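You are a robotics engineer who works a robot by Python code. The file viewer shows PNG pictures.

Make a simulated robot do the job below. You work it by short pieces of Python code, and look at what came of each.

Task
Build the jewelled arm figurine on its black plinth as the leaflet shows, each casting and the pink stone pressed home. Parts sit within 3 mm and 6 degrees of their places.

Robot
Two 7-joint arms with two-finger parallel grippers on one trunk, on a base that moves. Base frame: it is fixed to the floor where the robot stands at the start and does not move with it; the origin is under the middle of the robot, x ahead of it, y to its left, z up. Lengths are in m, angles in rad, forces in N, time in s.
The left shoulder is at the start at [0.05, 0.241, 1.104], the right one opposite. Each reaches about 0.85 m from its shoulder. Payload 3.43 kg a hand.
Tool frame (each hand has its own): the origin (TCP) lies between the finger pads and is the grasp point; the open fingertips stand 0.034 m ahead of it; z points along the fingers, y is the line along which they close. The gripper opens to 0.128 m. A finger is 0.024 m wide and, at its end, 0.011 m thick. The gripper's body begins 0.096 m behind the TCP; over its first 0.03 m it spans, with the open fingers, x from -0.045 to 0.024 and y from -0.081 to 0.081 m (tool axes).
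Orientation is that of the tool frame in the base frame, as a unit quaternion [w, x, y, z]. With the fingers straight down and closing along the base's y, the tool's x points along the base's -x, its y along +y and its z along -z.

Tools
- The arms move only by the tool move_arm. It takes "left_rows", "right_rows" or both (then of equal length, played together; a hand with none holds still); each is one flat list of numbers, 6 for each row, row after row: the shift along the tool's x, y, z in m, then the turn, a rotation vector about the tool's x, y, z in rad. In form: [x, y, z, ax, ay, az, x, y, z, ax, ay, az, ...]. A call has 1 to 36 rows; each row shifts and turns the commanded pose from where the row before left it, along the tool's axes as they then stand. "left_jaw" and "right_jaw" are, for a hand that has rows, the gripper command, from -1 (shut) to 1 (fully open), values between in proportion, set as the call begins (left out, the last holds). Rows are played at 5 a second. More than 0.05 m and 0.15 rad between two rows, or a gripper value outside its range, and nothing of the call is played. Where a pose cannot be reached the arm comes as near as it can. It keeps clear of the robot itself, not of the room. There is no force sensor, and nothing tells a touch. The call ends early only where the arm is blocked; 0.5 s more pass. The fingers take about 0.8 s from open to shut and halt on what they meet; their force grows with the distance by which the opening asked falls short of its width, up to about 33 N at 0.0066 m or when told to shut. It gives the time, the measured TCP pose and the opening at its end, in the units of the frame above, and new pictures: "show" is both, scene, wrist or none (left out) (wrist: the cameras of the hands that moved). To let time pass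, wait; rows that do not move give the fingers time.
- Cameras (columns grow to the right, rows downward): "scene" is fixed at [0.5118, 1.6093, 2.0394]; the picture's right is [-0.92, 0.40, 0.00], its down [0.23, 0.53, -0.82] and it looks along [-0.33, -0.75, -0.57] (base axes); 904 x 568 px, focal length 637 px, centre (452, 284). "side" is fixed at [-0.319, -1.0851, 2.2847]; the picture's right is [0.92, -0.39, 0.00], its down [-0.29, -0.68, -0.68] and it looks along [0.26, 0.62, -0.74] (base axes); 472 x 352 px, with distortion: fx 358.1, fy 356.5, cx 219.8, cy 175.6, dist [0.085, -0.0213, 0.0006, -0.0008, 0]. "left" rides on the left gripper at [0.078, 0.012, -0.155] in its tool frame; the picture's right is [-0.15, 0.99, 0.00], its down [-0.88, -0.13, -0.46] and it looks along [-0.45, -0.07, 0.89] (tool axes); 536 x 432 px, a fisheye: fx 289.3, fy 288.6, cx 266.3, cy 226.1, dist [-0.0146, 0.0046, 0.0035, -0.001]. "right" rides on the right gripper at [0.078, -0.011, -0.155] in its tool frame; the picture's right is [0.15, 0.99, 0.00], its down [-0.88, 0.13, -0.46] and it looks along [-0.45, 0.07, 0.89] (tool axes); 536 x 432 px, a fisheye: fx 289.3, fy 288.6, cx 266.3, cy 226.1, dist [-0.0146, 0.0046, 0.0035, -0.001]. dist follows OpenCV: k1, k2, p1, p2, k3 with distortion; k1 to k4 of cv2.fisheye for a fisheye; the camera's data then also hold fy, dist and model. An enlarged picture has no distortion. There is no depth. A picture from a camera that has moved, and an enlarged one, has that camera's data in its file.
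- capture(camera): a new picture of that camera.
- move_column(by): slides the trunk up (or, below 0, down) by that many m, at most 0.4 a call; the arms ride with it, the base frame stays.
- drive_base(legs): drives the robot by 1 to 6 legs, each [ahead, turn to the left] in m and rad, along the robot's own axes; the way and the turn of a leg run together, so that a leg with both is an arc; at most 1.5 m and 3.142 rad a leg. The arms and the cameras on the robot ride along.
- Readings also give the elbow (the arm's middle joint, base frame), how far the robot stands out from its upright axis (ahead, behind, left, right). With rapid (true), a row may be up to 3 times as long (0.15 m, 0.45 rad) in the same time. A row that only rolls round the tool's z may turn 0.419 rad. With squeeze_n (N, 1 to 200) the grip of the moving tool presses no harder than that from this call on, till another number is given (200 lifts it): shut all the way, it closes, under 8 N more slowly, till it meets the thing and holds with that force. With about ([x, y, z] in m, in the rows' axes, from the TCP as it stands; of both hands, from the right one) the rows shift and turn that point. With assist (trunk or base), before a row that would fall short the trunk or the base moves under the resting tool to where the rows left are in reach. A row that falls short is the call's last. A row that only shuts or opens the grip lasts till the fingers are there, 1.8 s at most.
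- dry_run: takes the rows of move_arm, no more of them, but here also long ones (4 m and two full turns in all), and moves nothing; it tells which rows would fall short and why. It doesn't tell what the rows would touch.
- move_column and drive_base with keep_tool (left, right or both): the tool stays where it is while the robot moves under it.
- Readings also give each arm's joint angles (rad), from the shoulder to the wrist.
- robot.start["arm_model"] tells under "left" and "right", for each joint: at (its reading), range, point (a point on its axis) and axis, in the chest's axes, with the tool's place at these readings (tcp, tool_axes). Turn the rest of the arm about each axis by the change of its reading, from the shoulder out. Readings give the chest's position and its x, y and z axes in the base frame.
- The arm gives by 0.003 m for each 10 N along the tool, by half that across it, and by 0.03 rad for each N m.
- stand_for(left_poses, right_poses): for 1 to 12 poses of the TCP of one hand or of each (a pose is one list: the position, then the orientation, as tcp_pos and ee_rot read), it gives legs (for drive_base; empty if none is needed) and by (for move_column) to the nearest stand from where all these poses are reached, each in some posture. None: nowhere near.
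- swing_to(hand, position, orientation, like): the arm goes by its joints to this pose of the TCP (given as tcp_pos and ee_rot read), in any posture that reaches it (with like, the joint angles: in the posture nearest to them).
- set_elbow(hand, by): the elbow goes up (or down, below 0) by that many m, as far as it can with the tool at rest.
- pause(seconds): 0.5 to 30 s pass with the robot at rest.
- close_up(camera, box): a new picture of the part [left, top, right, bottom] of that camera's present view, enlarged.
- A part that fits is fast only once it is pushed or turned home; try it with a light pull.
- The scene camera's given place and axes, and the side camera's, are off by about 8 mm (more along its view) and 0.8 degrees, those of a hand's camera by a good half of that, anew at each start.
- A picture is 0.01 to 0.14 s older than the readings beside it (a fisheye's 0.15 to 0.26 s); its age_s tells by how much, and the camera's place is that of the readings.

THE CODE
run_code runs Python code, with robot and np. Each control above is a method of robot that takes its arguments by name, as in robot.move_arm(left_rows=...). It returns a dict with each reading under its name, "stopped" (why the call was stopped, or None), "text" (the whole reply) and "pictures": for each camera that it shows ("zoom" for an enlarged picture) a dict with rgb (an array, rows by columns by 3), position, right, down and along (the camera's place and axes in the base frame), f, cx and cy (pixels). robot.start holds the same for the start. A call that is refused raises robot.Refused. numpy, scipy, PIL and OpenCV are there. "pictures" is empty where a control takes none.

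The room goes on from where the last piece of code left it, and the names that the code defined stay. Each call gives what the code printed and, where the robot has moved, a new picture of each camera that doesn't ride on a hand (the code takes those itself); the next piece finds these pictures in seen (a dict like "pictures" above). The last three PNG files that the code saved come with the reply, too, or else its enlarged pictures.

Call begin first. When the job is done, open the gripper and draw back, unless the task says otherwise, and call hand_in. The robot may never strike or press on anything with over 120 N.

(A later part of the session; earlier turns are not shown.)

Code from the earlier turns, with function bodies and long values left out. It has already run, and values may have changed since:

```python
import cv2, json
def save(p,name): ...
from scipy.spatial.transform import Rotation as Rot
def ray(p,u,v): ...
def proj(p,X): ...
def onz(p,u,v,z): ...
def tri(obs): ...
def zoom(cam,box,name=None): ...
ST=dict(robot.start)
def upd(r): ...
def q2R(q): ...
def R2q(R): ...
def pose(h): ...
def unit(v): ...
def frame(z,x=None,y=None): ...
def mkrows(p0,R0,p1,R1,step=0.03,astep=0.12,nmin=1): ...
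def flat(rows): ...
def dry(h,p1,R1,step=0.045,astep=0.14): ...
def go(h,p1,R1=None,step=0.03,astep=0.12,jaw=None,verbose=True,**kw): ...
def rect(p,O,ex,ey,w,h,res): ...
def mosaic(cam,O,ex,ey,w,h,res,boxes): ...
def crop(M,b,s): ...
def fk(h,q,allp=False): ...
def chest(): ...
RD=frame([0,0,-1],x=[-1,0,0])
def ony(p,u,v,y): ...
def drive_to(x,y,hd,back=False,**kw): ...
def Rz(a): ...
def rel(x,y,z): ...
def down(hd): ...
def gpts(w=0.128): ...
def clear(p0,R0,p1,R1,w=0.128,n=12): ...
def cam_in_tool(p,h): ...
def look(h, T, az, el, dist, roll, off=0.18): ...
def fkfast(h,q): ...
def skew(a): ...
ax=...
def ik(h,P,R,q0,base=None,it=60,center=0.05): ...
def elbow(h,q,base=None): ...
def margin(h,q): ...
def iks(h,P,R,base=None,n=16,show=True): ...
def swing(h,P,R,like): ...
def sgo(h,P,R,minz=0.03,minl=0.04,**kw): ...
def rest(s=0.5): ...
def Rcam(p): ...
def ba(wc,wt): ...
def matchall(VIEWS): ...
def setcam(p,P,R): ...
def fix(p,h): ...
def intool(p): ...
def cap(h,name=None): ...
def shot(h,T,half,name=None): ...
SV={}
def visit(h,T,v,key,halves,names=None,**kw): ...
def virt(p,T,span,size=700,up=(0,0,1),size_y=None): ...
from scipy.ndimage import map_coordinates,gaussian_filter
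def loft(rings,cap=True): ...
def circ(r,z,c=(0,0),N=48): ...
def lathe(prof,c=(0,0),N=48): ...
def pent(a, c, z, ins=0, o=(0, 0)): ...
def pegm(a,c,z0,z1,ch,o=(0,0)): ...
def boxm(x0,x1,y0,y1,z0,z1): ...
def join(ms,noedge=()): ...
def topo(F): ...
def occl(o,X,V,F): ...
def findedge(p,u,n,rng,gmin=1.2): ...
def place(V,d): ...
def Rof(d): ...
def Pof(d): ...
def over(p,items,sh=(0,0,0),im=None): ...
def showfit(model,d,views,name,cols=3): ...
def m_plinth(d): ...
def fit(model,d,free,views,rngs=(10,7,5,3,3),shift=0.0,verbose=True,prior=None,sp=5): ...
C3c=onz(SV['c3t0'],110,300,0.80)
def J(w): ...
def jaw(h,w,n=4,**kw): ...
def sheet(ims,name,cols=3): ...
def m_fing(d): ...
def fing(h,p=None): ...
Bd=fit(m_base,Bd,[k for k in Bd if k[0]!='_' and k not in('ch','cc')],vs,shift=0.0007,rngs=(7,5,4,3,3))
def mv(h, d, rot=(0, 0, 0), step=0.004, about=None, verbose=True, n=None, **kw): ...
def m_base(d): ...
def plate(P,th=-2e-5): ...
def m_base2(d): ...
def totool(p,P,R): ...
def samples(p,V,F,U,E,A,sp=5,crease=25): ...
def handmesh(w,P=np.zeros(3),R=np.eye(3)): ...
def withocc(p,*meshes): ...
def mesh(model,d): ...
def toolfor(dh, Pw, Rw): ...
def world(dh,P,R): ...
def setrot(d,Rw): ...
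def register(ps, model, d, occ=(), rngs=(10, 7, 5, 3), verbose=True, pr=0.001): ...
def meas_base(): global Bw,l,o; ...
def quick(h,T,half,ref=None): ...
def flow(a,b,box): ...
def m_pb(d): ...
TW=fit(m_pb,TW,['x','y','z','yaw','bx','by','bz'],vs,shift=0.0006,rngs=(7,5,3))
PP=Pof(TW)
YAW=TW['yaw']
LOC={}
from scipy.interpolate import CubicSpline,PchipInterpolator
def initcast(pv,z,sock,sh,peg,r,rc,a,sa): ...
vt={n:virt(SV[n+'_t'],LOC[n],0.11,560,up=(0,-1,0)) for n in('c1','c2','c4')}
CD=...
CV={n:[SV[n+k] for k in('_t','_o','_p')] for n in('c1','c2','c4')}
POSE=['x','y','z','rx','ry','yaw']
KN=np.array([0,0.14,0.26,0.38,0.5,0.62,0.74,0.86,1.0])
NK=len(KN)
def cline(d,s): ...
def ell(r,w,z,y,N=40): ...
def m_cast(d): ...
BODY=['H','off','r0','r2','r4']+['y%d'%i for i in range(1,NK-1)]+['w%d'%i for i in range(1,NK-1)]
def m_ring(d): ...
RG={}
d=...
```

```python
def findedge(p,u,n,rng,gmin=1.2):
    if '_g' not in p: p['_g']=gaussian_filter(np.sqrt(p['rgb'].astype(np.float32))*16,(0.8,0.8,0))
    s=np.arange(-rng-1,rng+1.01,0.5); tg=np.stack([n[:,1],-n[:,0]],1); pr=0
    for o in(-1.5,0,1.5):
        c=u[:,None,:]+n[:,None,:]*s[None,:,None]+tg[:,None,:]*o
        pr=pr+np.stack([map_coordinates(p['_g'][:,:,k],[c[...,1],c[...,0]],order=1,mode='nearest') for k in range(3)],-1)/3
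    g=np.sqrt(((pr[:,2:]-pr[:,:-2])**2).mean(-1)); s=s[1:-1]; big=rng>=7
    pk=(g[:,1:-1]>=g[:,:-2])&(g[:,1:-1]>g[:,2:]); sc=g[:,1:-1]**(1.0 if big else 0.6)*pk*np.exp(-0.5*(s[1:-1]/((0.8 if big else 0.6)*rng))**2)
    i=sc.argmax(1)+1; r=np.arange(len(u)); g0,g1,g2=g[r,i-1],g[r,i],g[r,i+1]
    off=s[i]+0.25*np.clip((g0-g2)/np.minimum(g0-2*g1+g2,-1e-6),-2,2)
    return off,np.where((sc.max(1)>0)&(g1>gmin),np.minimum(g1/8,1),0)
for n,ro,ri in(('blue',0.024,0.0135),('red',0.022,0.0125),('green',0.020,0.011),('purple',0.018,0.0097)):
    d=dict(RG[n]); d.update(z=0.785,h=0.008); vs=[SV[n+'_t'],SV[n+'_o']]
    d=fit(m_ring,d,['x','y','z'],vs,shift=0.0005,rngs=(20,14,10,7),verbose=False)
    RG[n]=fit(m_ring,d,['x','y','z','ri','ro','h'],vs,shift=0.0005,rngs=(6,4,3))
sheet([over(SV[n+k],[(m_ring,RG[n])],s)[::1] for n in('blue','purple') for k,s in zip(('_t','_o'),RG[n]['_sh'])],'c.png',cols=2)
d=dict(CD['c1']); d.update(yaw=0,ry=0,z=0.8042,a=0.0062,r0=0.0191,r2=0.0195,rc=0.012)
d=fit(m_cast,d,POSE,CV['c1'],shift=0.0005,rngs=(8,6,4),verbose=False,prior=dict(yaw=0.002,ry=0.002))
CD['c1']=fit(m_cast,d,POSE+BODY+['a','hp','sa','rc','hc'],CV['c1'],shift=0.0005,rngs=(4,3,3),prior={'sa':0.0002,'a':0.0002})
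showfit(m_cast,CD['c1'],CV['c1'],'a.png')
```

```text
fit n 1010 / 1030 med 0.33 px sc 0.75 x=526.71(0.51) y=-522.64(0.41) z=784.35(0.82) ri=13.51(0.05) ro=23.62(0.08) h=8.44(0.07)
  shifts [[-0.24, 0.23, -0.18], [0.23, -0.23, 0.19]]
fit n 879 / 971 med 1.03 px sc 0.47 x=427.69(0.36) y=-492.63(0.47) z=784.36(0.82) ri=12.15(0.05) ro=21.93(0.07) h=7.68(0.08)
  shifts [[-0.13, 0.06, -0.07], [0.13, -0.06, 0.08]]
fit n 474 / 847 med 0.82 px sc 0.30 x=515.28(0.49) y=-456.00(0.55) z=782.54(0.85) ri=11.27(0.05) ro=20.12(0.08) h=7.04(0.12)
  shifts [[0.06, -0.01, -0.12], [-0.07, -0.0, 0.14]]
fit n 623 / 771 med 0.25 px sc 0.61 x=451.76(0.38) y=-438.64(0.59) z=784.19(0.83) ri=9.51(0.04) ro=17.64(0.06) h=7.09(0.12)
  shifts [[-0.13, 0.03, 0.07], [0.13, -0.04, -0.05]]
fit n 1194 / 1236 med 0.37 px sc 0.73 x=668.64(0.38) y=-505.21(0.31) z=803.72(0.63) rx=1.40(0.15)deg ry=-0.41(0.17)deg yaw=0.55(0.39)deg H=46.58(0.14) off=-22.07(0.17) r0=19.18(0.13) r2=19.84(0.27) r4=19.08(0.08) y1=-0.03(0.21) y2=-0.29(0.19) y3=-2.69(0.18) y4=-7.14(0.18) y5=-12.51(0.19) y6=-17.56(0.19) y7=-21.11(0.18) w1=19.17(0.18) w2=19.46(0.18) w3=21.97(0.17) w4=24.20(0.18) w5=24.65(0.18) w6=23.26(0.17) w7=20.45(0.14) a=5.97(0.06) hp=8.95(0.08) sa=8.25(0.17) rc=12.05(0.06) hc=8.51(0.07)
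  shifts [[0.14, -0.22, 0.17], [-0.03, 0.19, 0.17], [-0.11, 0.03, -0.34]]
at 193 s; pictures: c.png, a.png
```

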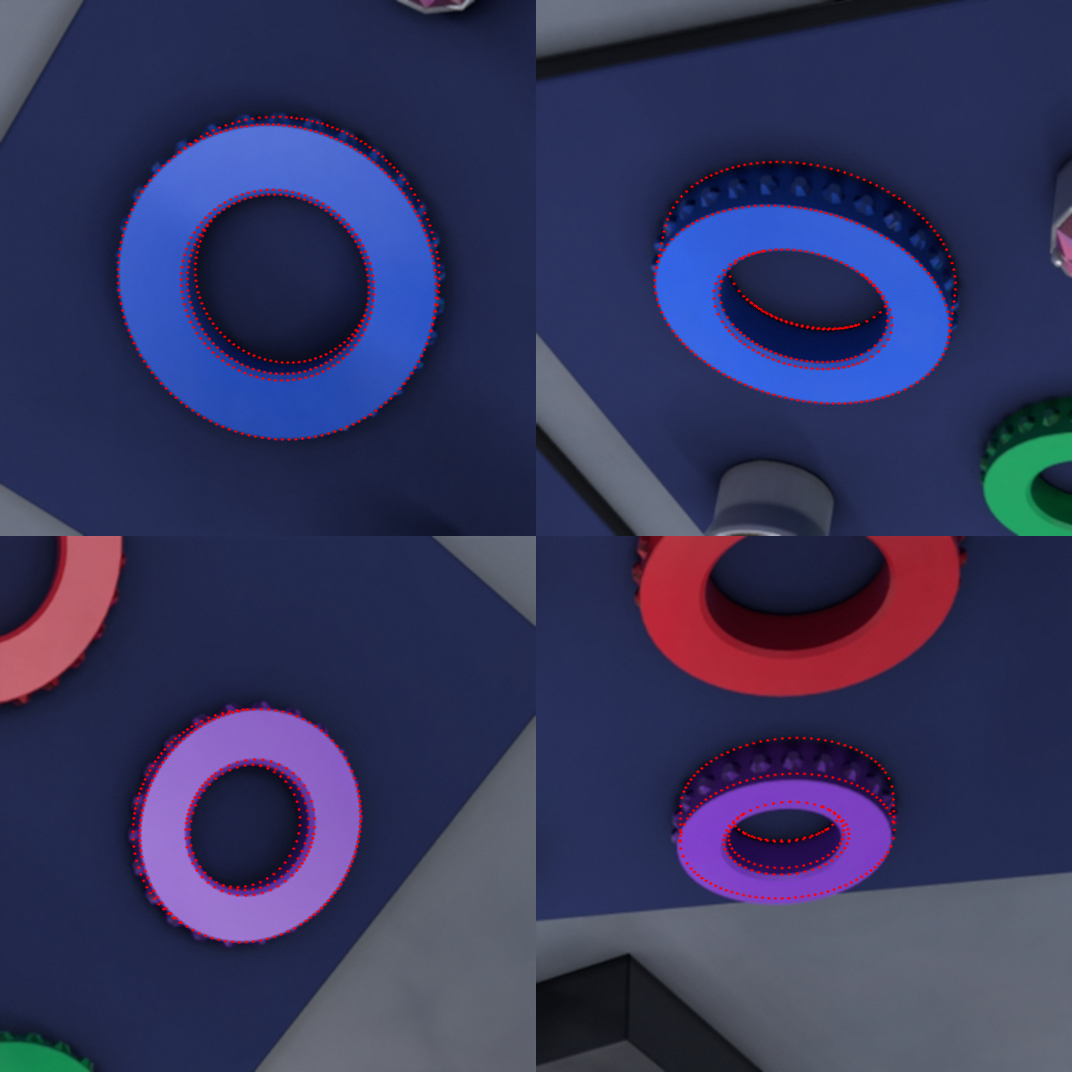

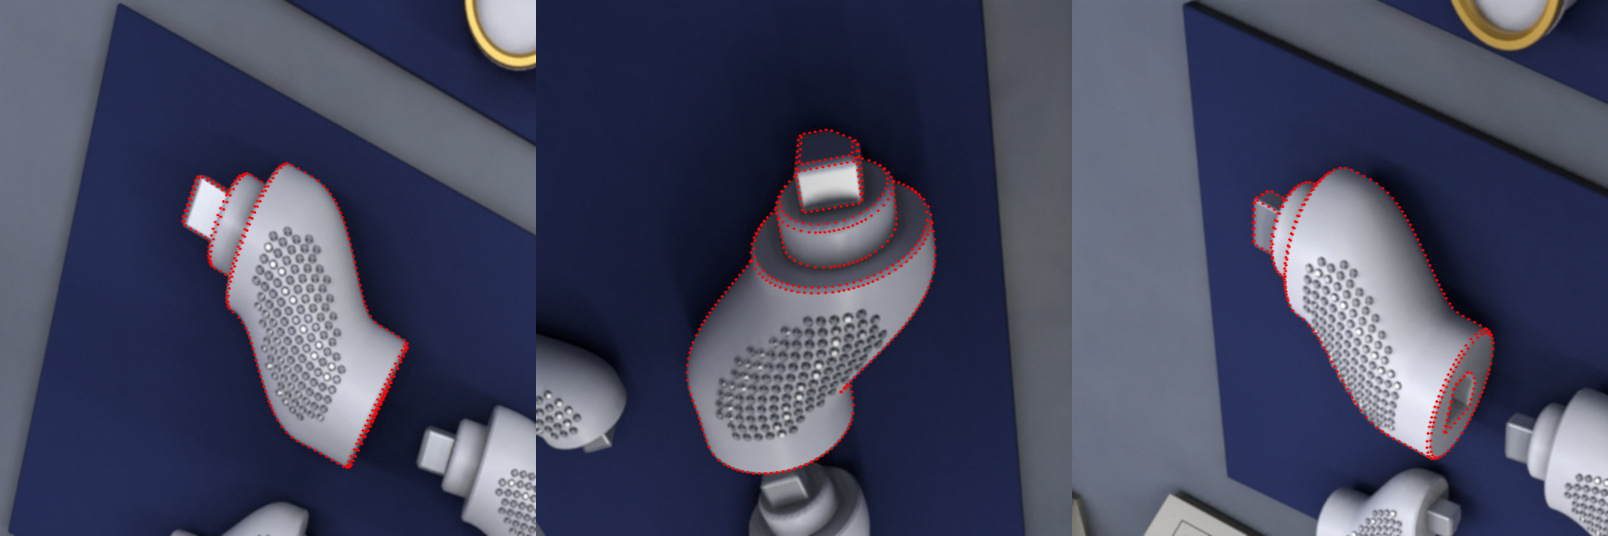

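```python
def m_ringtop(d):
    ri,ro,h=d['ri'],d['ro'],d['h']; c=0.0008
    V,F=loft([circ(r,z) for r,z in [(ri,h-c-2e-4),(ro,h-2e-4),(ro,h),(ri+c,h),(ri,h-c),(ri,h-c-2e-4)]],cap=False)
    n=len(V)-48; F=np.where(F>=n,F-n,F); return V[:n],F,np.ones(len(F),bool)
for n in('red','green','purple'):
    d=dict(RG[n]); d.update(x=LOC[n][0],y=LOC[n][1],z=0.7843,h=0.0085); vs=[SV[n+'_t'],SV[n+'_o']]
    d=fit(m_ringtop,d,['x','y','z'],vs,shift=0.0005,rngs=(16,12,8),verbose=False)
    RG[n]=fit(m_ringtop,d,['x','y','z','ri','ro'],vs,shift=0.0005,rngs=(6,4,3))
Pb=Pof(RG['blue']); Rg=down(np.radians(45))
sgo('right',[Pb[0],Pb[1],0.93],Rg); jaw('right',0.06); print(ST['right_joint angles'],ST['right_elbow'])
for az in(-100,-115,-130):
    P,R=look('left',PP+[0,0,0.05],az,-15,0.36,0,off=0.05); print(az,P,dry('left',P,R)); iks('left',P,R,n=8)
```

```text
fit n 949 / 951 med 0.25 px sc 0.88 x=427.53(0.36) y=-493.28(0.47) z=784.17(0.80) ri=12.50(0.04) ro=21.65(0.07)
  shifts [[-0.21, 0.31, -0.4], [0.21, -0.32, 0.42]]
fit n 360 / 809 med 1.27 px sc 0.19 x=515.15(0.49) y=-455.94(0.55) z=779.83(0.83) ri=11.25(0.05) ro=20.12(0.08)
  shifts [[-0.05, -0.01, -0.0], [0.04, 0.0, 0.01]]
fit n 738 / 742 med 0.16 px sc 0.91 x=451.88(0.38) y=-439.08(0.59) z=784.15(0.80) ri=9.48(0.04) ro=17.59(0.06)
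  shifts [[-0.24, 0.25, -0.23], [0.24, -0.25, 0.24]]
right at [ 0.5275 -0.5226  0.931 ] err mm [0.7921 0.0366 1.    ] ang deg 0.29 w 0.128 t 195.1
jaw right 0.0605 None 196.6
[1.607, 0.735, -1.408, 1.834, 1.649, -1.749, -0.019] [0.3032, -0.7098, 1.1121]
-100 [ 0.5733 -0.1642  0.9697] every row is in reach
    [-0.04  1.33 -0.04  2.15 -0.71  0.91  1.93] m 0.36 elbow [0.41 0.28 1.02]
    [ 1.31  1.54 -1.52  2.15 -0.39  0.78  1.65] m 0.36 elbow [0.43 0.29 1.1 ]
-115 [ 0.6181 -0.175   0.9697] every row is in reach
    [ 1.39  1.25 -1.54  1.76 -0.37  1.14  1.57] m 0.76 elbow [0.5  0.24 1.08]
    [ 0.7   1.11 -0.64  1.76 -0.71  1.3   1.85] m 0.71 elbow [0.49 0.23 1.  ]
-130 [ 0.6586 -0.1971  0.9697] every row is in reach
    [ 1.45  0.92 -1.57  1.3  -0.35  1.51  1.47] m 0.50 elbow [0.57 0.16 1.08]
at 197 s; pictures: scene, side
```

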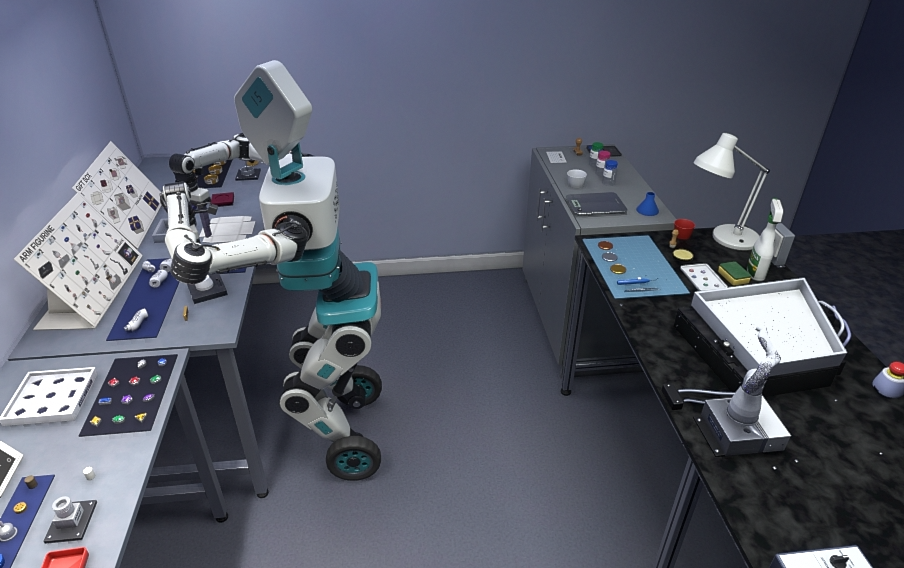

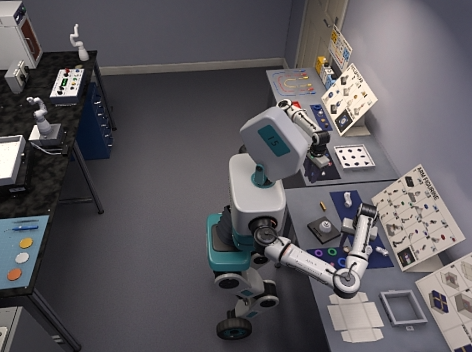

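```python
P,R=look('left',PP+[0,0,0.05],-110,-15,0.36,0,off=0.05); sgo('left',P,R,jaw=1); print(ST['left_joint angles'],ST['left_elbow'])
def yawof(R): return np.arctan2(-R[1,0],-R[0,0])
def rotto(Rnow,Rwant): return Rot.from_matrix(Rwant@Rnow.T).as_rotvec()
def ring_hover(n,h,Rg,zt=0.852):
    d=RG[n]; Pb=Pof(d)
    go(h,[Pb[0],Pb[1],zt],Rg,step=0.015); rest()
    l=shot(h,Pb+[0,0,0.008],55); d=dict(d); d['z']=0.7843
    f=fit(m_ringtop,d,['x','y'],[withocc(l,handmesh(ST[h+'_width'],l['P'],l['R']))],rngs=(16,10,6,4))
    return l,f
l,f=ring_hover('blue','right',Rg)
mv('right',np.array([f['x'],f['y'],0.8225])-l['P'],rot=rotto(l['R'],Rg),step=0.006); rest()
l=shot('right',Pof(f)+[0,0,0.008],70); print(l['P'])
o=shot('left',Pof(f)+[0,0,0.008],36)
sheet([over(l,[(m_ringtop,f),fing('right',l)]),virt(o,Pof(f)+[0,0,0.008],0.12,536)['rgb']],'a.png')
```

```text
left at [ 0.6062 -0.1703  0.9691] err mm [ 2.7199 -0.1835 -0.5643] ang deg 0.57 w 0.1276 t 200.9
[1.285, 1.354, -1.445, 1.894, 2.747, -1.019, -1.536] [0.4764, 0.255, 1.0807]
right at [ 0.5259 -0.5221  0.8531] err mm [-0.8079  0.5366  1.1   ] ang deg 0.12 w 0.0605 t 202.5
fit n 484 / 484 med 0.21 px sc 0.93 x=526.07(0.02) y=-522.96(0.02)
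right moved [  0.8  -0.6 -31.1] to [ 0.5266 -0.5225  0.8223] w 0.0605  t 204.6
[ 0.5278 -0.5231  0.8221]
at 205 s; pictures: scene, side, a.png
```

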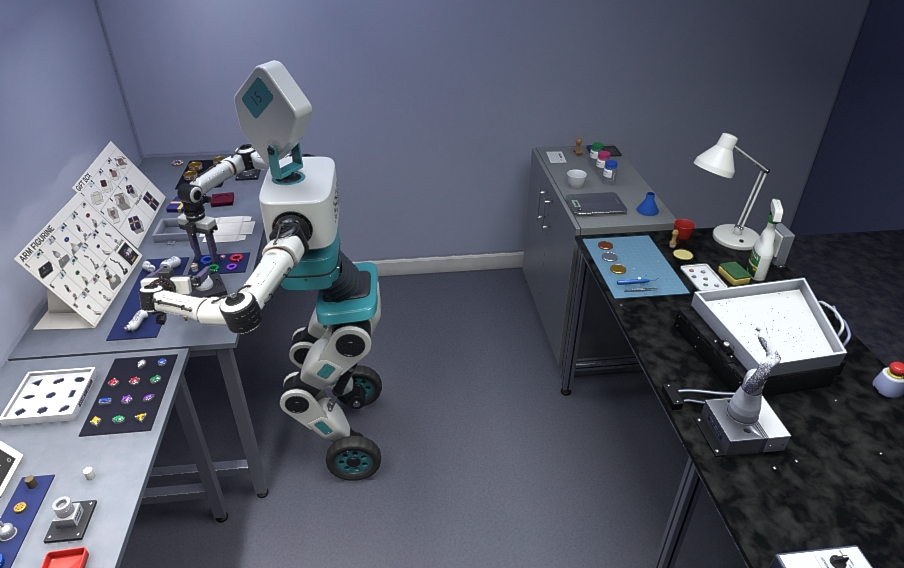

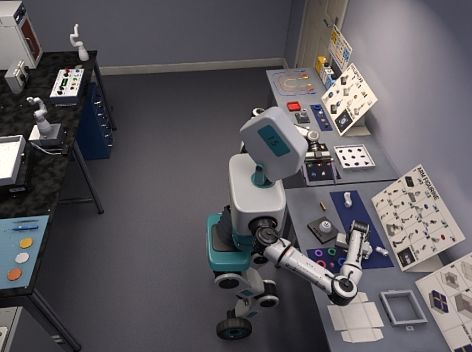

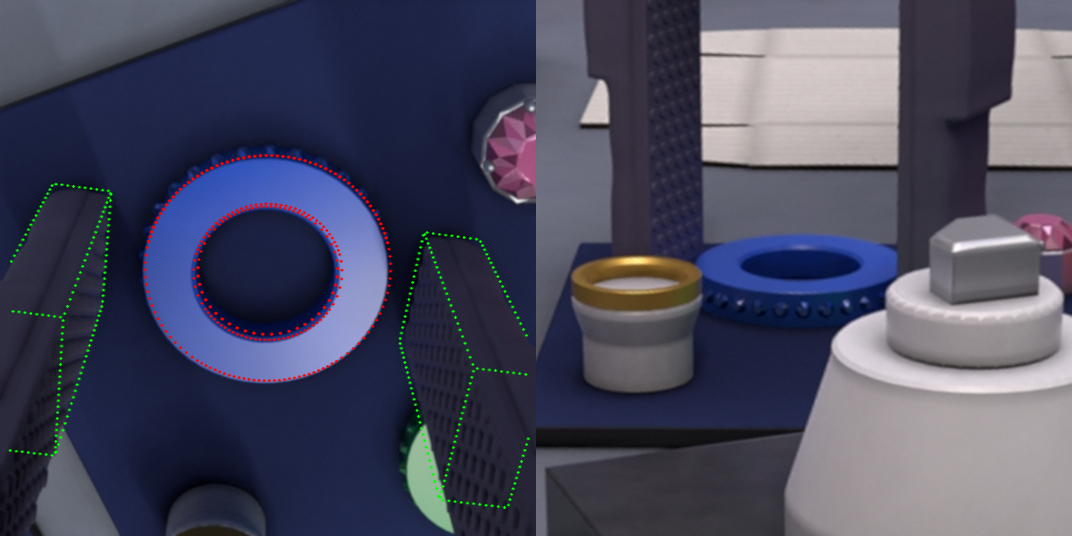

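```python
mv('right',[0,0,-0.0026],step=0.002)
jaw('right',0.0,n=8,squeeze_n=15)
def ring_inhand(n,h):
    l=shot(h,pose(h)[0]-[0,0,0.027],55); d=dict(RG[n]); d.pop('_sh',None); d.update(x=0,y=0,z=0.0352,R0=RD.T,rx=0,ry=0,yaw=0)
    v=withocc(intool(l),handmesh(ST[h+'_width']+0.001))
    f=fit(m_ringtop,d,['x','y','z'],[v],rngs=(16,10,6),prior=dict(z=0.001),verbose=False)
    f=fit(m_ringtop,f,['x','y','z','rx','ry'],[v],rngs=(5,3,3),prior=dict(z=0.001,rx=0.02,ry=0.02)); return f,v
mv('right',[0,0,0.03],step=0.005); mv('right',[0,0,0.075],step=0.015); rest()
RH,v=ring_inhand('blue','right')
Ptop=PP+[TW['bx'],TW['by'],TW['bz']+Bd['h2']]; print('shoulder',Ptop)
Pt,Rt=toolfor(RH,Ptop+[0,0,0.03],Rz(np.radians(30)))
go('right',[Pt[0],Pt[1],0.925],Rt,step=0.02); go('right',Pt,Rt,step=0.008); rest()
l=shot('right',Ptop+[0,0,0.02],60); o=shot('left',Ptop+[0,0,0.012],38)
Rw=world(RH,l['P'],l['R'])
sheet([over(v,[(m_ringtop,RH)]),over(l,[(m_ringtop,Rw),(m_pb,TW)]),over(virt(o,Ptop+[0,0,0.012],0.085,536),[(m_ring,Rw),(m_pb,TW)])],'a.png')
```

```text
right moved [ 1.4 -0.4 -2.4] to [ 0.528  -0.523   0.8202] w 0.0605  t 205.7
jaw right 0.0452 None 208.5
right moved [-0.4  0.6 30.2] to [ 0.5268 -0.5215  0.8503] w 0.0452  t 210.2
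right moved [-0.1 -0.2 76.1] to [ 0.5267 -0.5217  0.9264] w 0.0452  t 211.6
fit n 495 / 495 med 0.26 px sc 0.77 x=1.35(0.16) y=0.15(0.05) z=35.60(0.29) rx=-0.30(0.29)deg ry=0.28(0.32)deg
shoulder [ 0.5543 -0.3398  0.8338]
right at [ 0.556  -0.3404  0.925 ] err mm [ 0.5313 -0.8506  0.    ] ang deg 0.45 w 0.0452 t 214.6
right at [ 0.5548 -0.3395  0.8966] err mm [-0.6687  0.0494 -2.8303] ang deg 0.13 w 0.0452 t 215.7
at 216 s; pictures: scene, side, a.png
```

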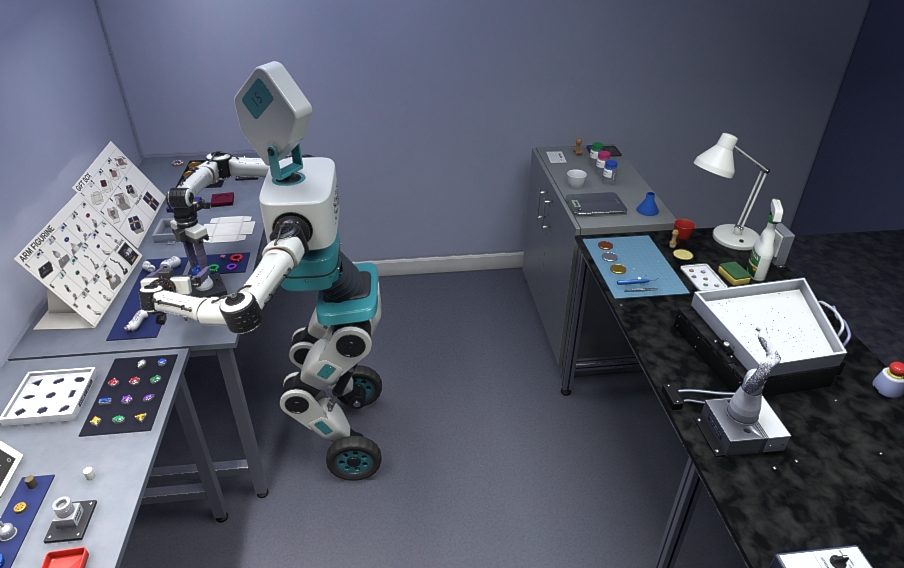

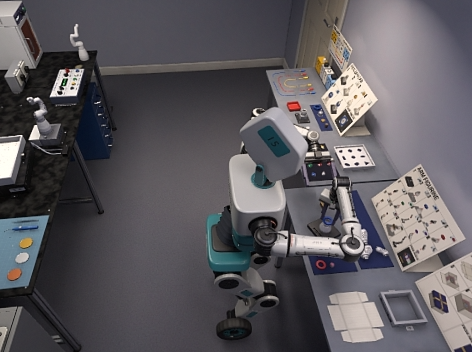

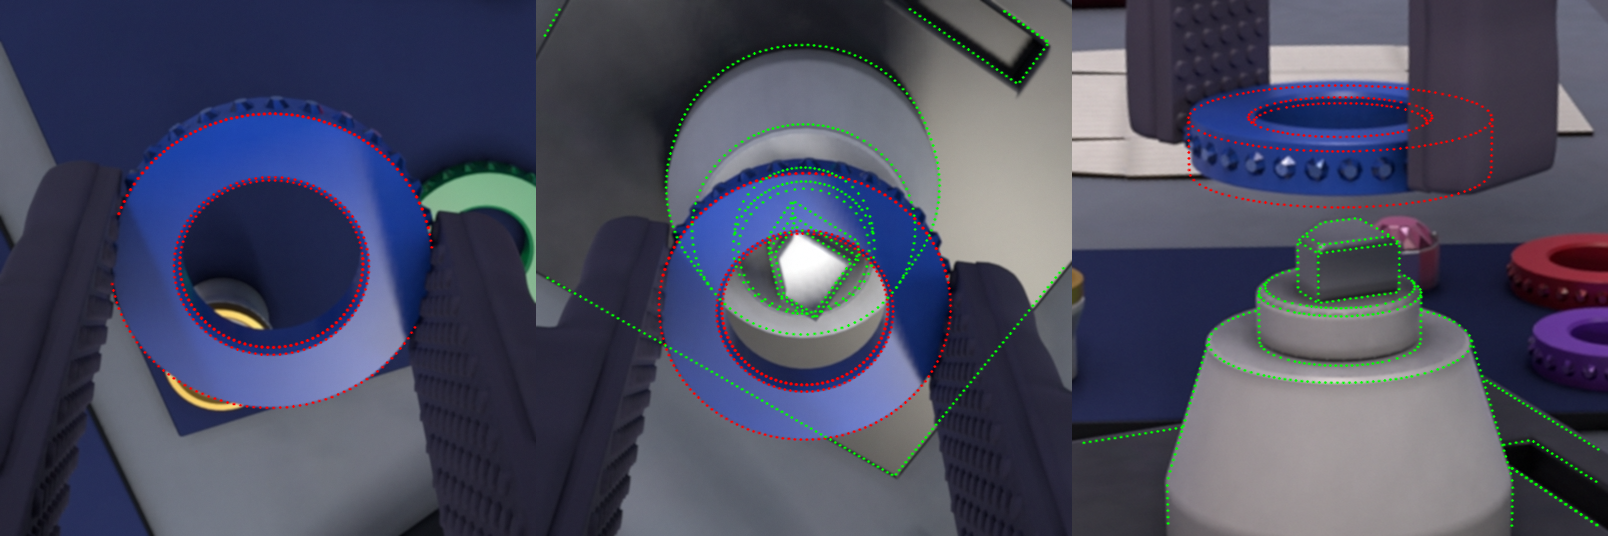

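```python
TOWER=m_pb
def fitms(model,d,free,views,offs,**kw):
    best=None
    for of in offs:
        dd=dict(d)
        for k,v in zip('xyz',of): dd[k]+=v
        f=fit(model,dd,free,views,verbose=False,**kw)
        if best is None or f['_score']>best['_score']: best=f
    return best
def register(ps,model,d,occ=(),rngs=(12,8,5,3),verbose=True,pr=0.001):
    vs=[withocc(p,*occ) if occ else p for p in ps]
    f=fit(model,d,['x','y','z'],vs,rngs=rngs,verbose=False,prior=dict(x=pr,y=pr,z=pr))
    if f['_score']<0.6:
        c=Rcam(ps[0]); g=fitms(model,d,['x','y','z'],vs,[c[:,0]*0.0012,-c[:,0]*0.0012,c[:,1]*0.0012,-c[:,1]*0.0012],rngs=(8,5,3),prior=dict(x=pr,y=pr,z=pr))
        if g['_score']>f['_score']: f=g
    s=Pof(f)-Pof(d)
    if verbose: print('  reg',ps[0].get('cam'),(s*1000).round(2),'sc %.2f'%f['_score'])
    out=[]
    for p in ps: q=dict(p); q['position']=p['position']-s; out.append(q)
    return out
def meas(h,oh,model,dh,target,T,hf=(60,38),free=('x','y','z'),span=0.085,full=None,prior=None,name='a.png'):
    global o,l,Hw
    l=shot(h,T,hf[0]); o=shot(oh,T,hf[1])
    Hw=world(dh,l['P'],l['R']); hm=handmesh(ST[h+'_width']+0.001,l['P'],l['R']); pm=mesh(full or model,Hw); tm=mesh(TOWER,TW)
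    l,=register([l],TOWER,TW,[pm,hm]); o,=register([o],TOWER,TW,[pm,hm])
    Hw=fit(model,Hw,list(free),[withocc(l,hm,tm),withocc(o,hm,tm)],rngs=(12,8,5,3,3),prior=prior or dict(rx=0.01,ry=0.01,yaw=0.01))
    e=Pof(Hw)-target; print('offset mm',(e*1000).round(2),'tilt',np.degrees([Hw['rx'],Hw['ry']]).round(2),'yaw err %.2f'%np.degrees(Hw['yaw']-YAW),'tcp',l['P'])
    sheet([over(p,[(model,Hw),(TOWER,TW)]) for p in(l,virt(o,T,span,620))],name)
    return e
for n in RG: RG[n]['h']=0.0085
e=meas('right','left',m_ringtop,RH,Ptop,Ptop+[0,0,0.014],full=m_ring)
mv('right',[-e[0],-e[1],0.0125-e[2]],step=0.003); rest()
e=meas('right','left',m_ringtop,RH,Ptop,Ptop+[0,0,0.014],full=m_ring)
```

```text
reg right [ 0.76  0.73 -0.65] sc 0.65
  reg left [0.35 0.52 0.2 ] sc 0.52
fit n 666 / 675 med 0.43 px sc 0.72 x=553.44(0.03) y=-340.55(0.03) z=862.58(0.04)
offset mm [-0.84 -0.7  28.76] tilt [0.07 0.08] yaw err 25.54 tcp [ 0.5554 -0.3396  0.8975]
right moved [  1.7  -0.6 -15. ] to [ 0.5564 -0.3402  0.8817] w 0.0452  t 217.7
  reg right [ 0.24  0.53 -0.17] sc 0.54
  reg left [-0.03 -0.53  0.41] sc 0.54
fit n 666 / 677 med 0.42 px sc 0.74 x=555.05(0.03) y=-339.73(0.03) z=846.46(0.03)
offset mm [ 0.77  0.12 12.63] tilt [-0.    0.11] yaw err 25.50 tcp [ 0.5564 -0.3391  0.8824]
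at 218 s; pictures: scene, side, a.png
```

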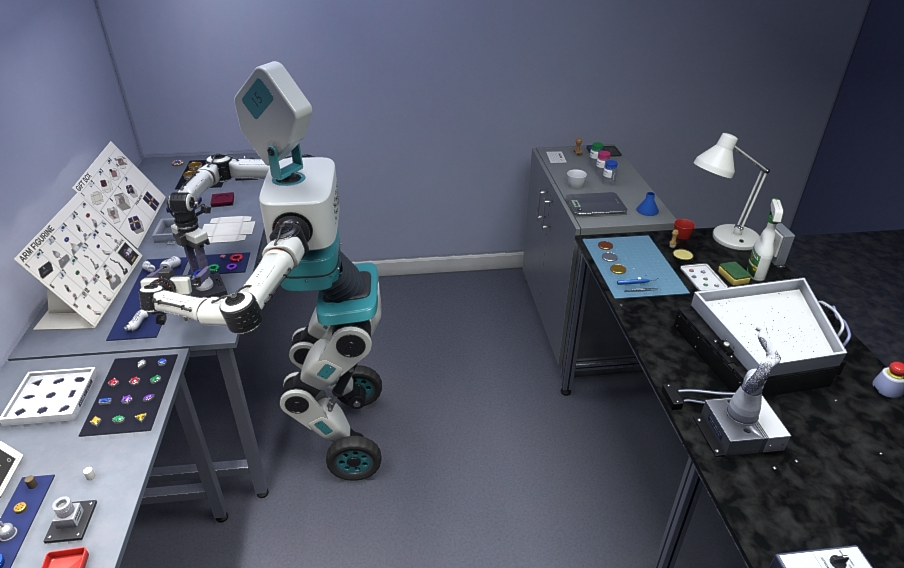

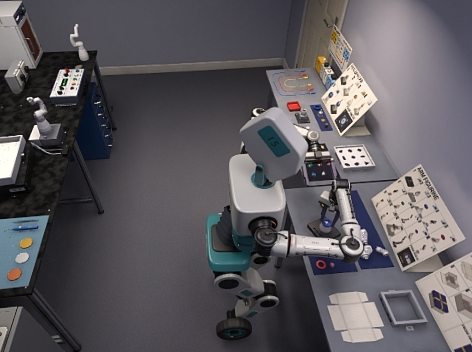

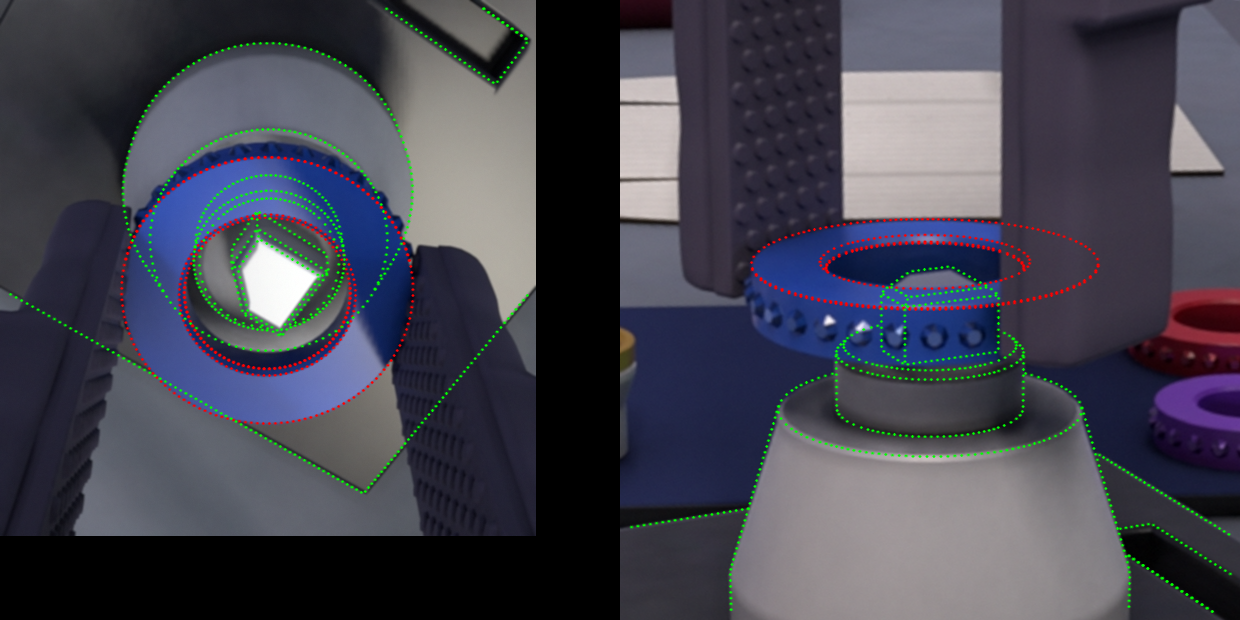

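```python
mv('right',[-0.0006,-0.0001,-0.002],step=0.002); rest()
e=meas('right','left',m_ringtop,RH,Ptop,Ptop+[0,0,0.014],full=m_ring)
mv('right',[-0.5*e[0],-0.5*e[1],-e[2]],step=0.002); rest()
e=meas('right','left',m_ringtop,RH,Ptop,Ptop+[0,0,0.014],full=m_ring)
```

```text
right moved [-0.9  1.1 -1.2] to [ 0.5554 -0.3389  0.8806] w 0.0452  t 218.9
  reg right [ 0.17  0.78 -0.67] sc 0.54
  reg left [-0.01 -0.47  0.45] sc 0.53
fit n 667 / 677 med 0.44 px sc 0.74 x=554.28(0.03) y=-339.26(0.03) z=845.06(0.03)
offset mm [ 0.    0.59 11.24] tilt [0.03 0.12] yaw err 25.55 tcp [ 0.5556 -0.3384  0.8805]
right moved [  0.4   0.  -10.3] to [ 0.5558 -0.339   0.8702] w 0.0454  t 220.9
  reg right [-0.1   1.45  0.02] sc 0.59
  reg left [0.3  0.44 0.27] sc 0.58
fit n 596 / 600 med 0.56 px sc 0.71 x=554.56(0.03) y=-340.22(0.03) z=833.84(0.04)
offset mm [ 0.28 -0.37  0.02] tilt [0.01 0.06] yaw err 25.49 tcp [ 0.5557 -0.3385  0.8695]
at 221 s; pictures: scene, side, a.png
```

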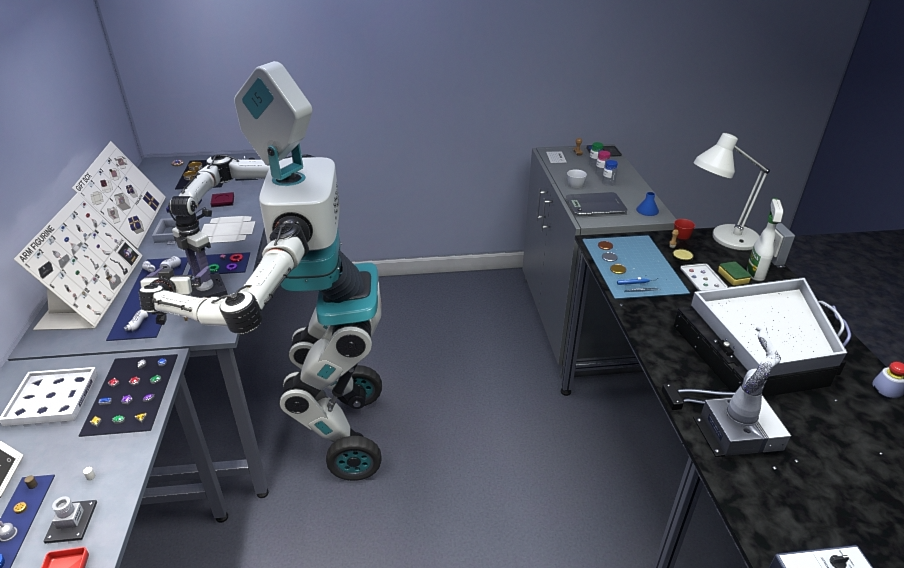

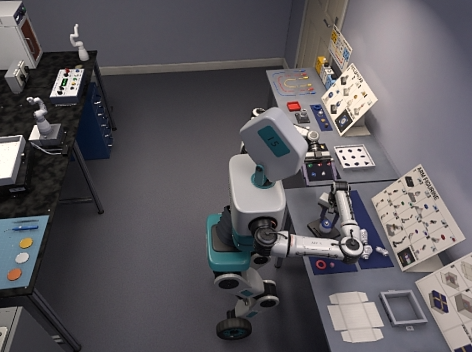

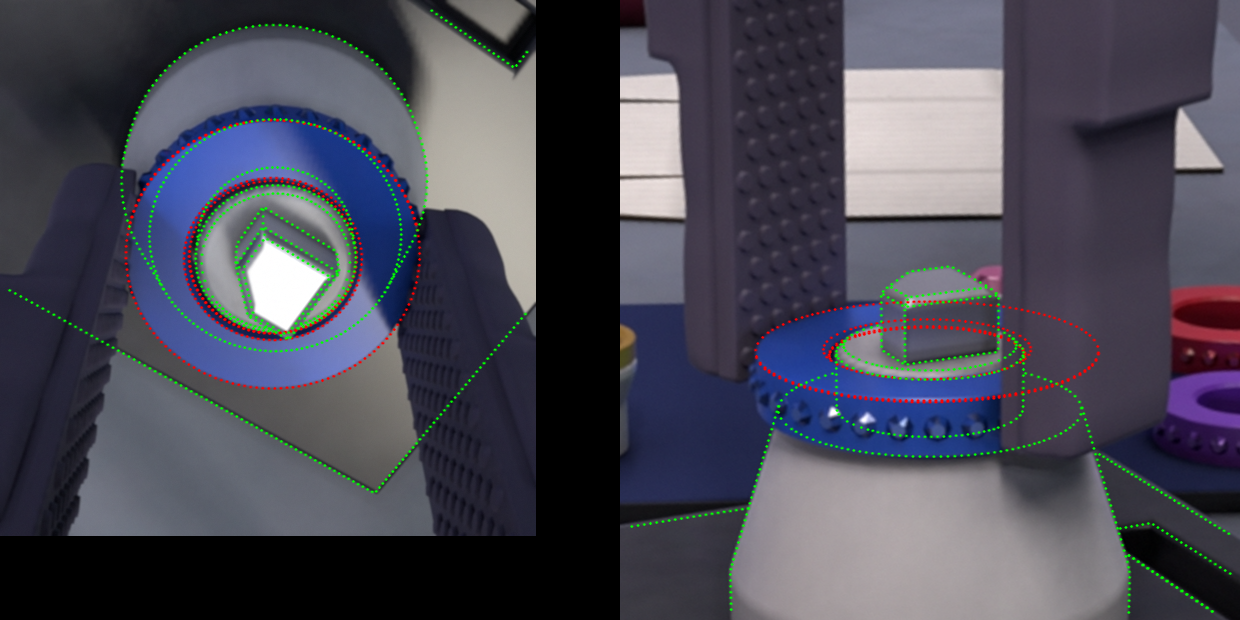

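```python
jaw('right',0.066,n=5); mv('right',[0,0,0.08],step=0.012)
import matplotlib; matplotlib.use('Agg'); import matplotlib.pyplot as plt
def outline(d):
    s=np.linspace(0,1,200); y,w,r=cline(d,s); H=d['H']; o=d['off']; L=list(zip(y+w,s*H)); Rr=list(zip(y-w,s*H)); z=H
    top=[(d['r4'],H)]
    if d['hascollar']: top+=[(d['rc'],H),(d['rc'],H+d['hc'])]; z=H+d['hc']
    top+=[(d['a'],z),(d['a'],z+d['hp'])]
    P=np.array(L+[(o+a,b) for a,b in top]+[(o-a,b) for a,b in top[::-1]]+Rr[::-1]+[L[0]])
    t=np.r_[0,np.cumsum(np.linalg.norm(np.diff(P,axis=0),axis=1))]; u=np.linspace(0,t[-1],1500)
    return np.stack([np.interp(u,t,P[:,0]),np.interp(u,t,P[:,1])],1)
def grip2d(d,th,s,hw=0.0135):
    P=outline(d); y,_,_=cline(d,s); c=np.array([y,s*d['H']]); sg=np.sign(d['off'])
    t=np.array([sg*np.sin(th),np.cos(th)]); n=np.array([t[1],-t[0]]); a=(P-c)@t; b=(P-c)@n; m=np.abs(a)<hw
    hi,lo=b[m].max(),b[m].min(); ca=a[m&(b>hi-0.0007)]; cb=a[m&(b<lo+0.0007)]
    return hi,lo,(ca.min(),ca.max()),(cb.min(),cb.max()),c,t,n
fig,ax=plt.subplots(2,4,figsize=(18,9))
for k,nm in enumerate(('c1','c2','c3','c4')):
    d=CD[nm]; P=outline(d)*1000; ax[0,k].plot(-P[:,0],P[:,1]); ax[0,k].set_aspect('equal'); ax[0,k].grid(); ax[0,k].set_title(nm+' from front')
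    ths=np.arange(0,65,1.); ss=np.arange(0.35,0.81,0.02)
    W=np.array([[np.subtract(*grip2d(d,np.radians(t),s)[:2]) for t in ths] for s in ss])*1000
    c=ax[1,k].contour(ths,ss,W,levels=np.arange(20,70,1)); ax[1,k].clabel(c)
plt.tight_layout(); plt.savefig('a.png',dpi=90); plt.close()
```

```text
jaw right 0.0661 None 223.0
right moved [-0.3  1.2 78.1] to [ 0.5551 -0.3383  0.9475] w 0.0661  t 224.8
Traceback (most recent call last):
  File "code54", line 3, in <module>
    import matplotlib; matplotlib.use('Agg'); import matplotlib.pyplot as plt
    ^^^^^^^^^^^^^^^^^
ModuleNotFoundError: No module named 'matplotlib'
at 225 s; pictures: scene, side
```

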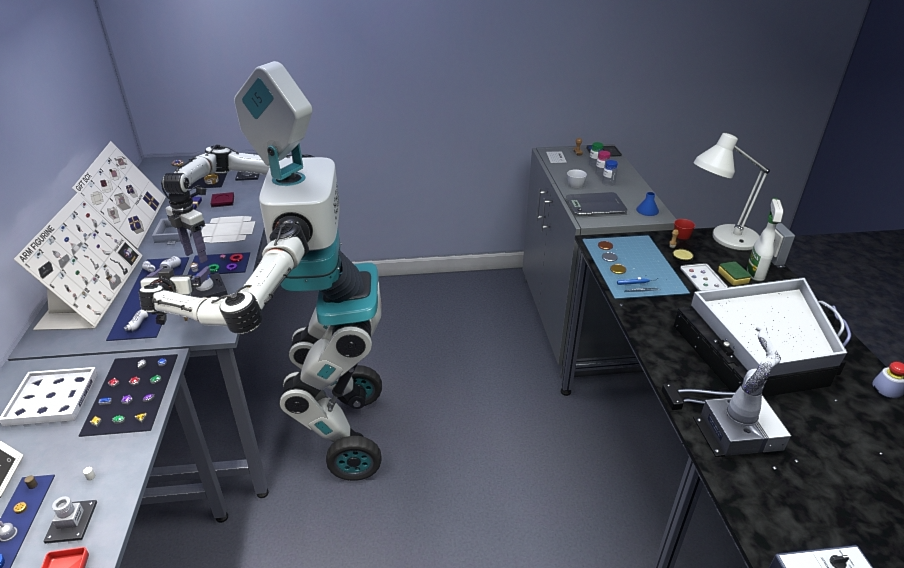

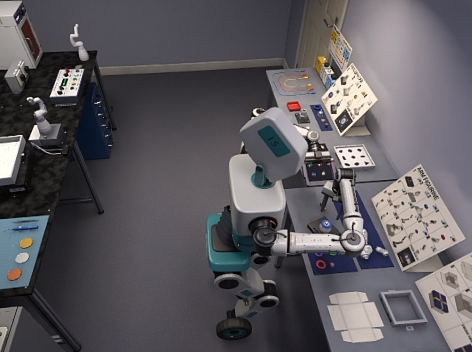

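```python
def outline(d):
    s=np.linspace(0,1,200); y,w,r=cline(d,s); H=d['H']; o=d['off']; L=list(zip(y+w,s*H)); Rr=list(zip(y-w,s*H)); z=H
    top=[(d['r4'],H)]
    if d['hascollar']: top+=[(d['rc'],H),(d['rc'],H+d['hc'])]; z=H+d['hc']
    top+=[(d['a'],z),(d['a'],z+d['hp'])]
    P=np.array(L+[(o+a,b) for a,b in top]+[(o-a,b) for a,b in top[::-1]]+Rr[::-1]+[L[0]])
    t=np.r_[0,np.cumsum(np.linalg.norm(np.diff(P,axis=0),axis=1))]; u=np.linspace(0,t[-1],1500)
    return np.stack([np.interp(u,t,P[:,0]),np.interp(u,t,P[:,1])],1)
OUT={n:outline(CD[n]) for n in CD}
def grip2d(nm,th,s,hw=0.013):
    d=CD[nm]; P=OUT[nm]; y,_,_=cline(d,s); c=np.array([y,s*d['H']]); sg=np.sign(d['off'])
    t=np.array([sg*np.sin(th),np.cos(th)]); n=np.array([t[1],-t[0]]); a=(P-c)@t; b=(P-c)@n; m=np.abs(a)<hw
    hi,lo=b[m].max(),b[m].min(); ca=a[m&(b>hi-0.0008)]; cb=a[m&(b<lo+0.0008)]
    return hi,lo,(ca.min(),ca.max()),(cb.min(),cb.max()),c,t,n
ims=[]
for nm,ro in(('c1',0.0248),('c2',0.0229),('c3',0.021),('c4',0.0188)):
    for s in(0.5,0.56,0.62,0.68):
        ths=np.arange(5,65,1.); W=np.array([np.subtract(*grip2d(nm,np.radians(t),s)[:2]) for t in ths]); th=ths[W.argmin()]
        hi,lo,ca,cb,c,t,n=grip2d(nm,np.radians(th),s)
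        print(nm,s,'theta',th,'W %.1f'%(W.min()*1000),'contacts',np.round(np.array(ca+cb)*1000,1),'W(+-5,10)',np.round(np.interp(th+np.array([-10,-5,5,10]),ths,W)*1000,1))
        im=np.full((400,400,3),255,np.uint8); px=lambda P:np.round(np.stack([200-(P[:,0]-CD[nm]['off']/2)*3800,340-P[:,1]*3800],1)).astype(np.int32)
        cv2.polylines(im,[px(OUT[nm])],True,(0,0,0)); cv2.polylines(im,[px(np.array([[-ro,0],[ro,0],[ro,-0.008],[-ro,-0.008]]))],True,(0,0,255))
        for b0,b1 in((hi,hi+0.011),(lo,lo-0.011)): cv2.polylines(im,[px(np.array([c+t*a+n*b for a,b in((-.013,b0),(.013,b0),(.013,b1),(-.013,b1))]))],True,(255,0,0))
        cv2.putText(im,'%s s%.2f th%d'%(nm,s,th),(5,20),0,0.6,(0,0,0)); ims.append(im)
sheet(ims,'a.png',4)
```

```text
c1 0.5 theta 30.0 W 42.4 contacts [-12.9  -7.5 -13.   13. ] W(+-5,10) [48.3 45.2 43.  42.9]
c1 0.56 theta 34.0 W 40.6 contacts [-13.   -9.1 -12.9  12.9] W(+-5,10) [46.9 43.6 41.6 44. ]
c1 0.62 theta 39.0 W 37.9 contacts [-13.    8.1 -12.9  13. ] W(+-5,10) [43.6 40.5 41.1 44.7]
c1 0.68 theta 43.0 W 37.1 contacts [  1.6  13.  -12.9  13. ] W(+-5,10) [40.5 37.9 41.2 45.7]
c2 0.5 theta 26.0 W 35.5 contacts [-12.9   0.2 -12.9  12.9] W(+-5,10) [40.2 37.6 36.7 40.3]
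c2 0.56 theta 29.0 W 34.3 contacts [-13.   12.9 -12.9  13. ] W(+-5,10) [39.1 36.6 37.6 41.9]
c2 0.62 theta 27.0 W 35.0 contacts [-12.9  12.9   0.4  12.9] W(+-5,10) [39.9 37.3 36.4 39.1]
c2 0.68 theta 25.0 W 35.5 contacts [-12.9  11.8  -1.4  12.9] W(+-5,10) [40.1 37.6 35.9 37.1]
c3 0.5 theta 48.0 W 28.8 contacts [-12.9  12.9 -12.9  -1.6] W(+-5,10) [34.1 31.3 30.  33.7]
c3 0.56 theta 53.0 W 26.9 contacts [-12.9  12.9 -12.9  12.9] W(+-5,10) [31.5 29.  29.9 33.5]
c3 0.62 theta 49.0 W 28.5 contacts [  0.7  12.9 -12.8  12.9] W(+-5,10) [33.6 30.9 29.6 33.4]
c3 0.68 theta 47.0 W 31.2 contacts [-0.  13.  10.5 12.5] W(+-5,10) [34.  31.3 31.3 32.8]
c4 0.5 theta 32.0 W 30.3 contacts [-13.   13.  -12.9  -4.6] W(+-5,10) [34.9 32.4 30.5 30.6]
c4 0.56 theta 35.0 W 29.3 contacts [-13.   12.9 -12.9  -7.7] W(+-5,10) [34.6 31.9 30.1 30.7]
c4 0.62 theta 40.0 W 27.1 contacts [-13.   13.  -12.9  -8.3] W(+-5,10) [32.4 29.6 28.5 31.8]
c4 0.68 theta 45.0 W 24.9 contacts [-12.9  12.9 -12.9   5.3] W(+-5,10) [29.  26.6 27.7 31.4]
at 225 s; pictures: a.png
```

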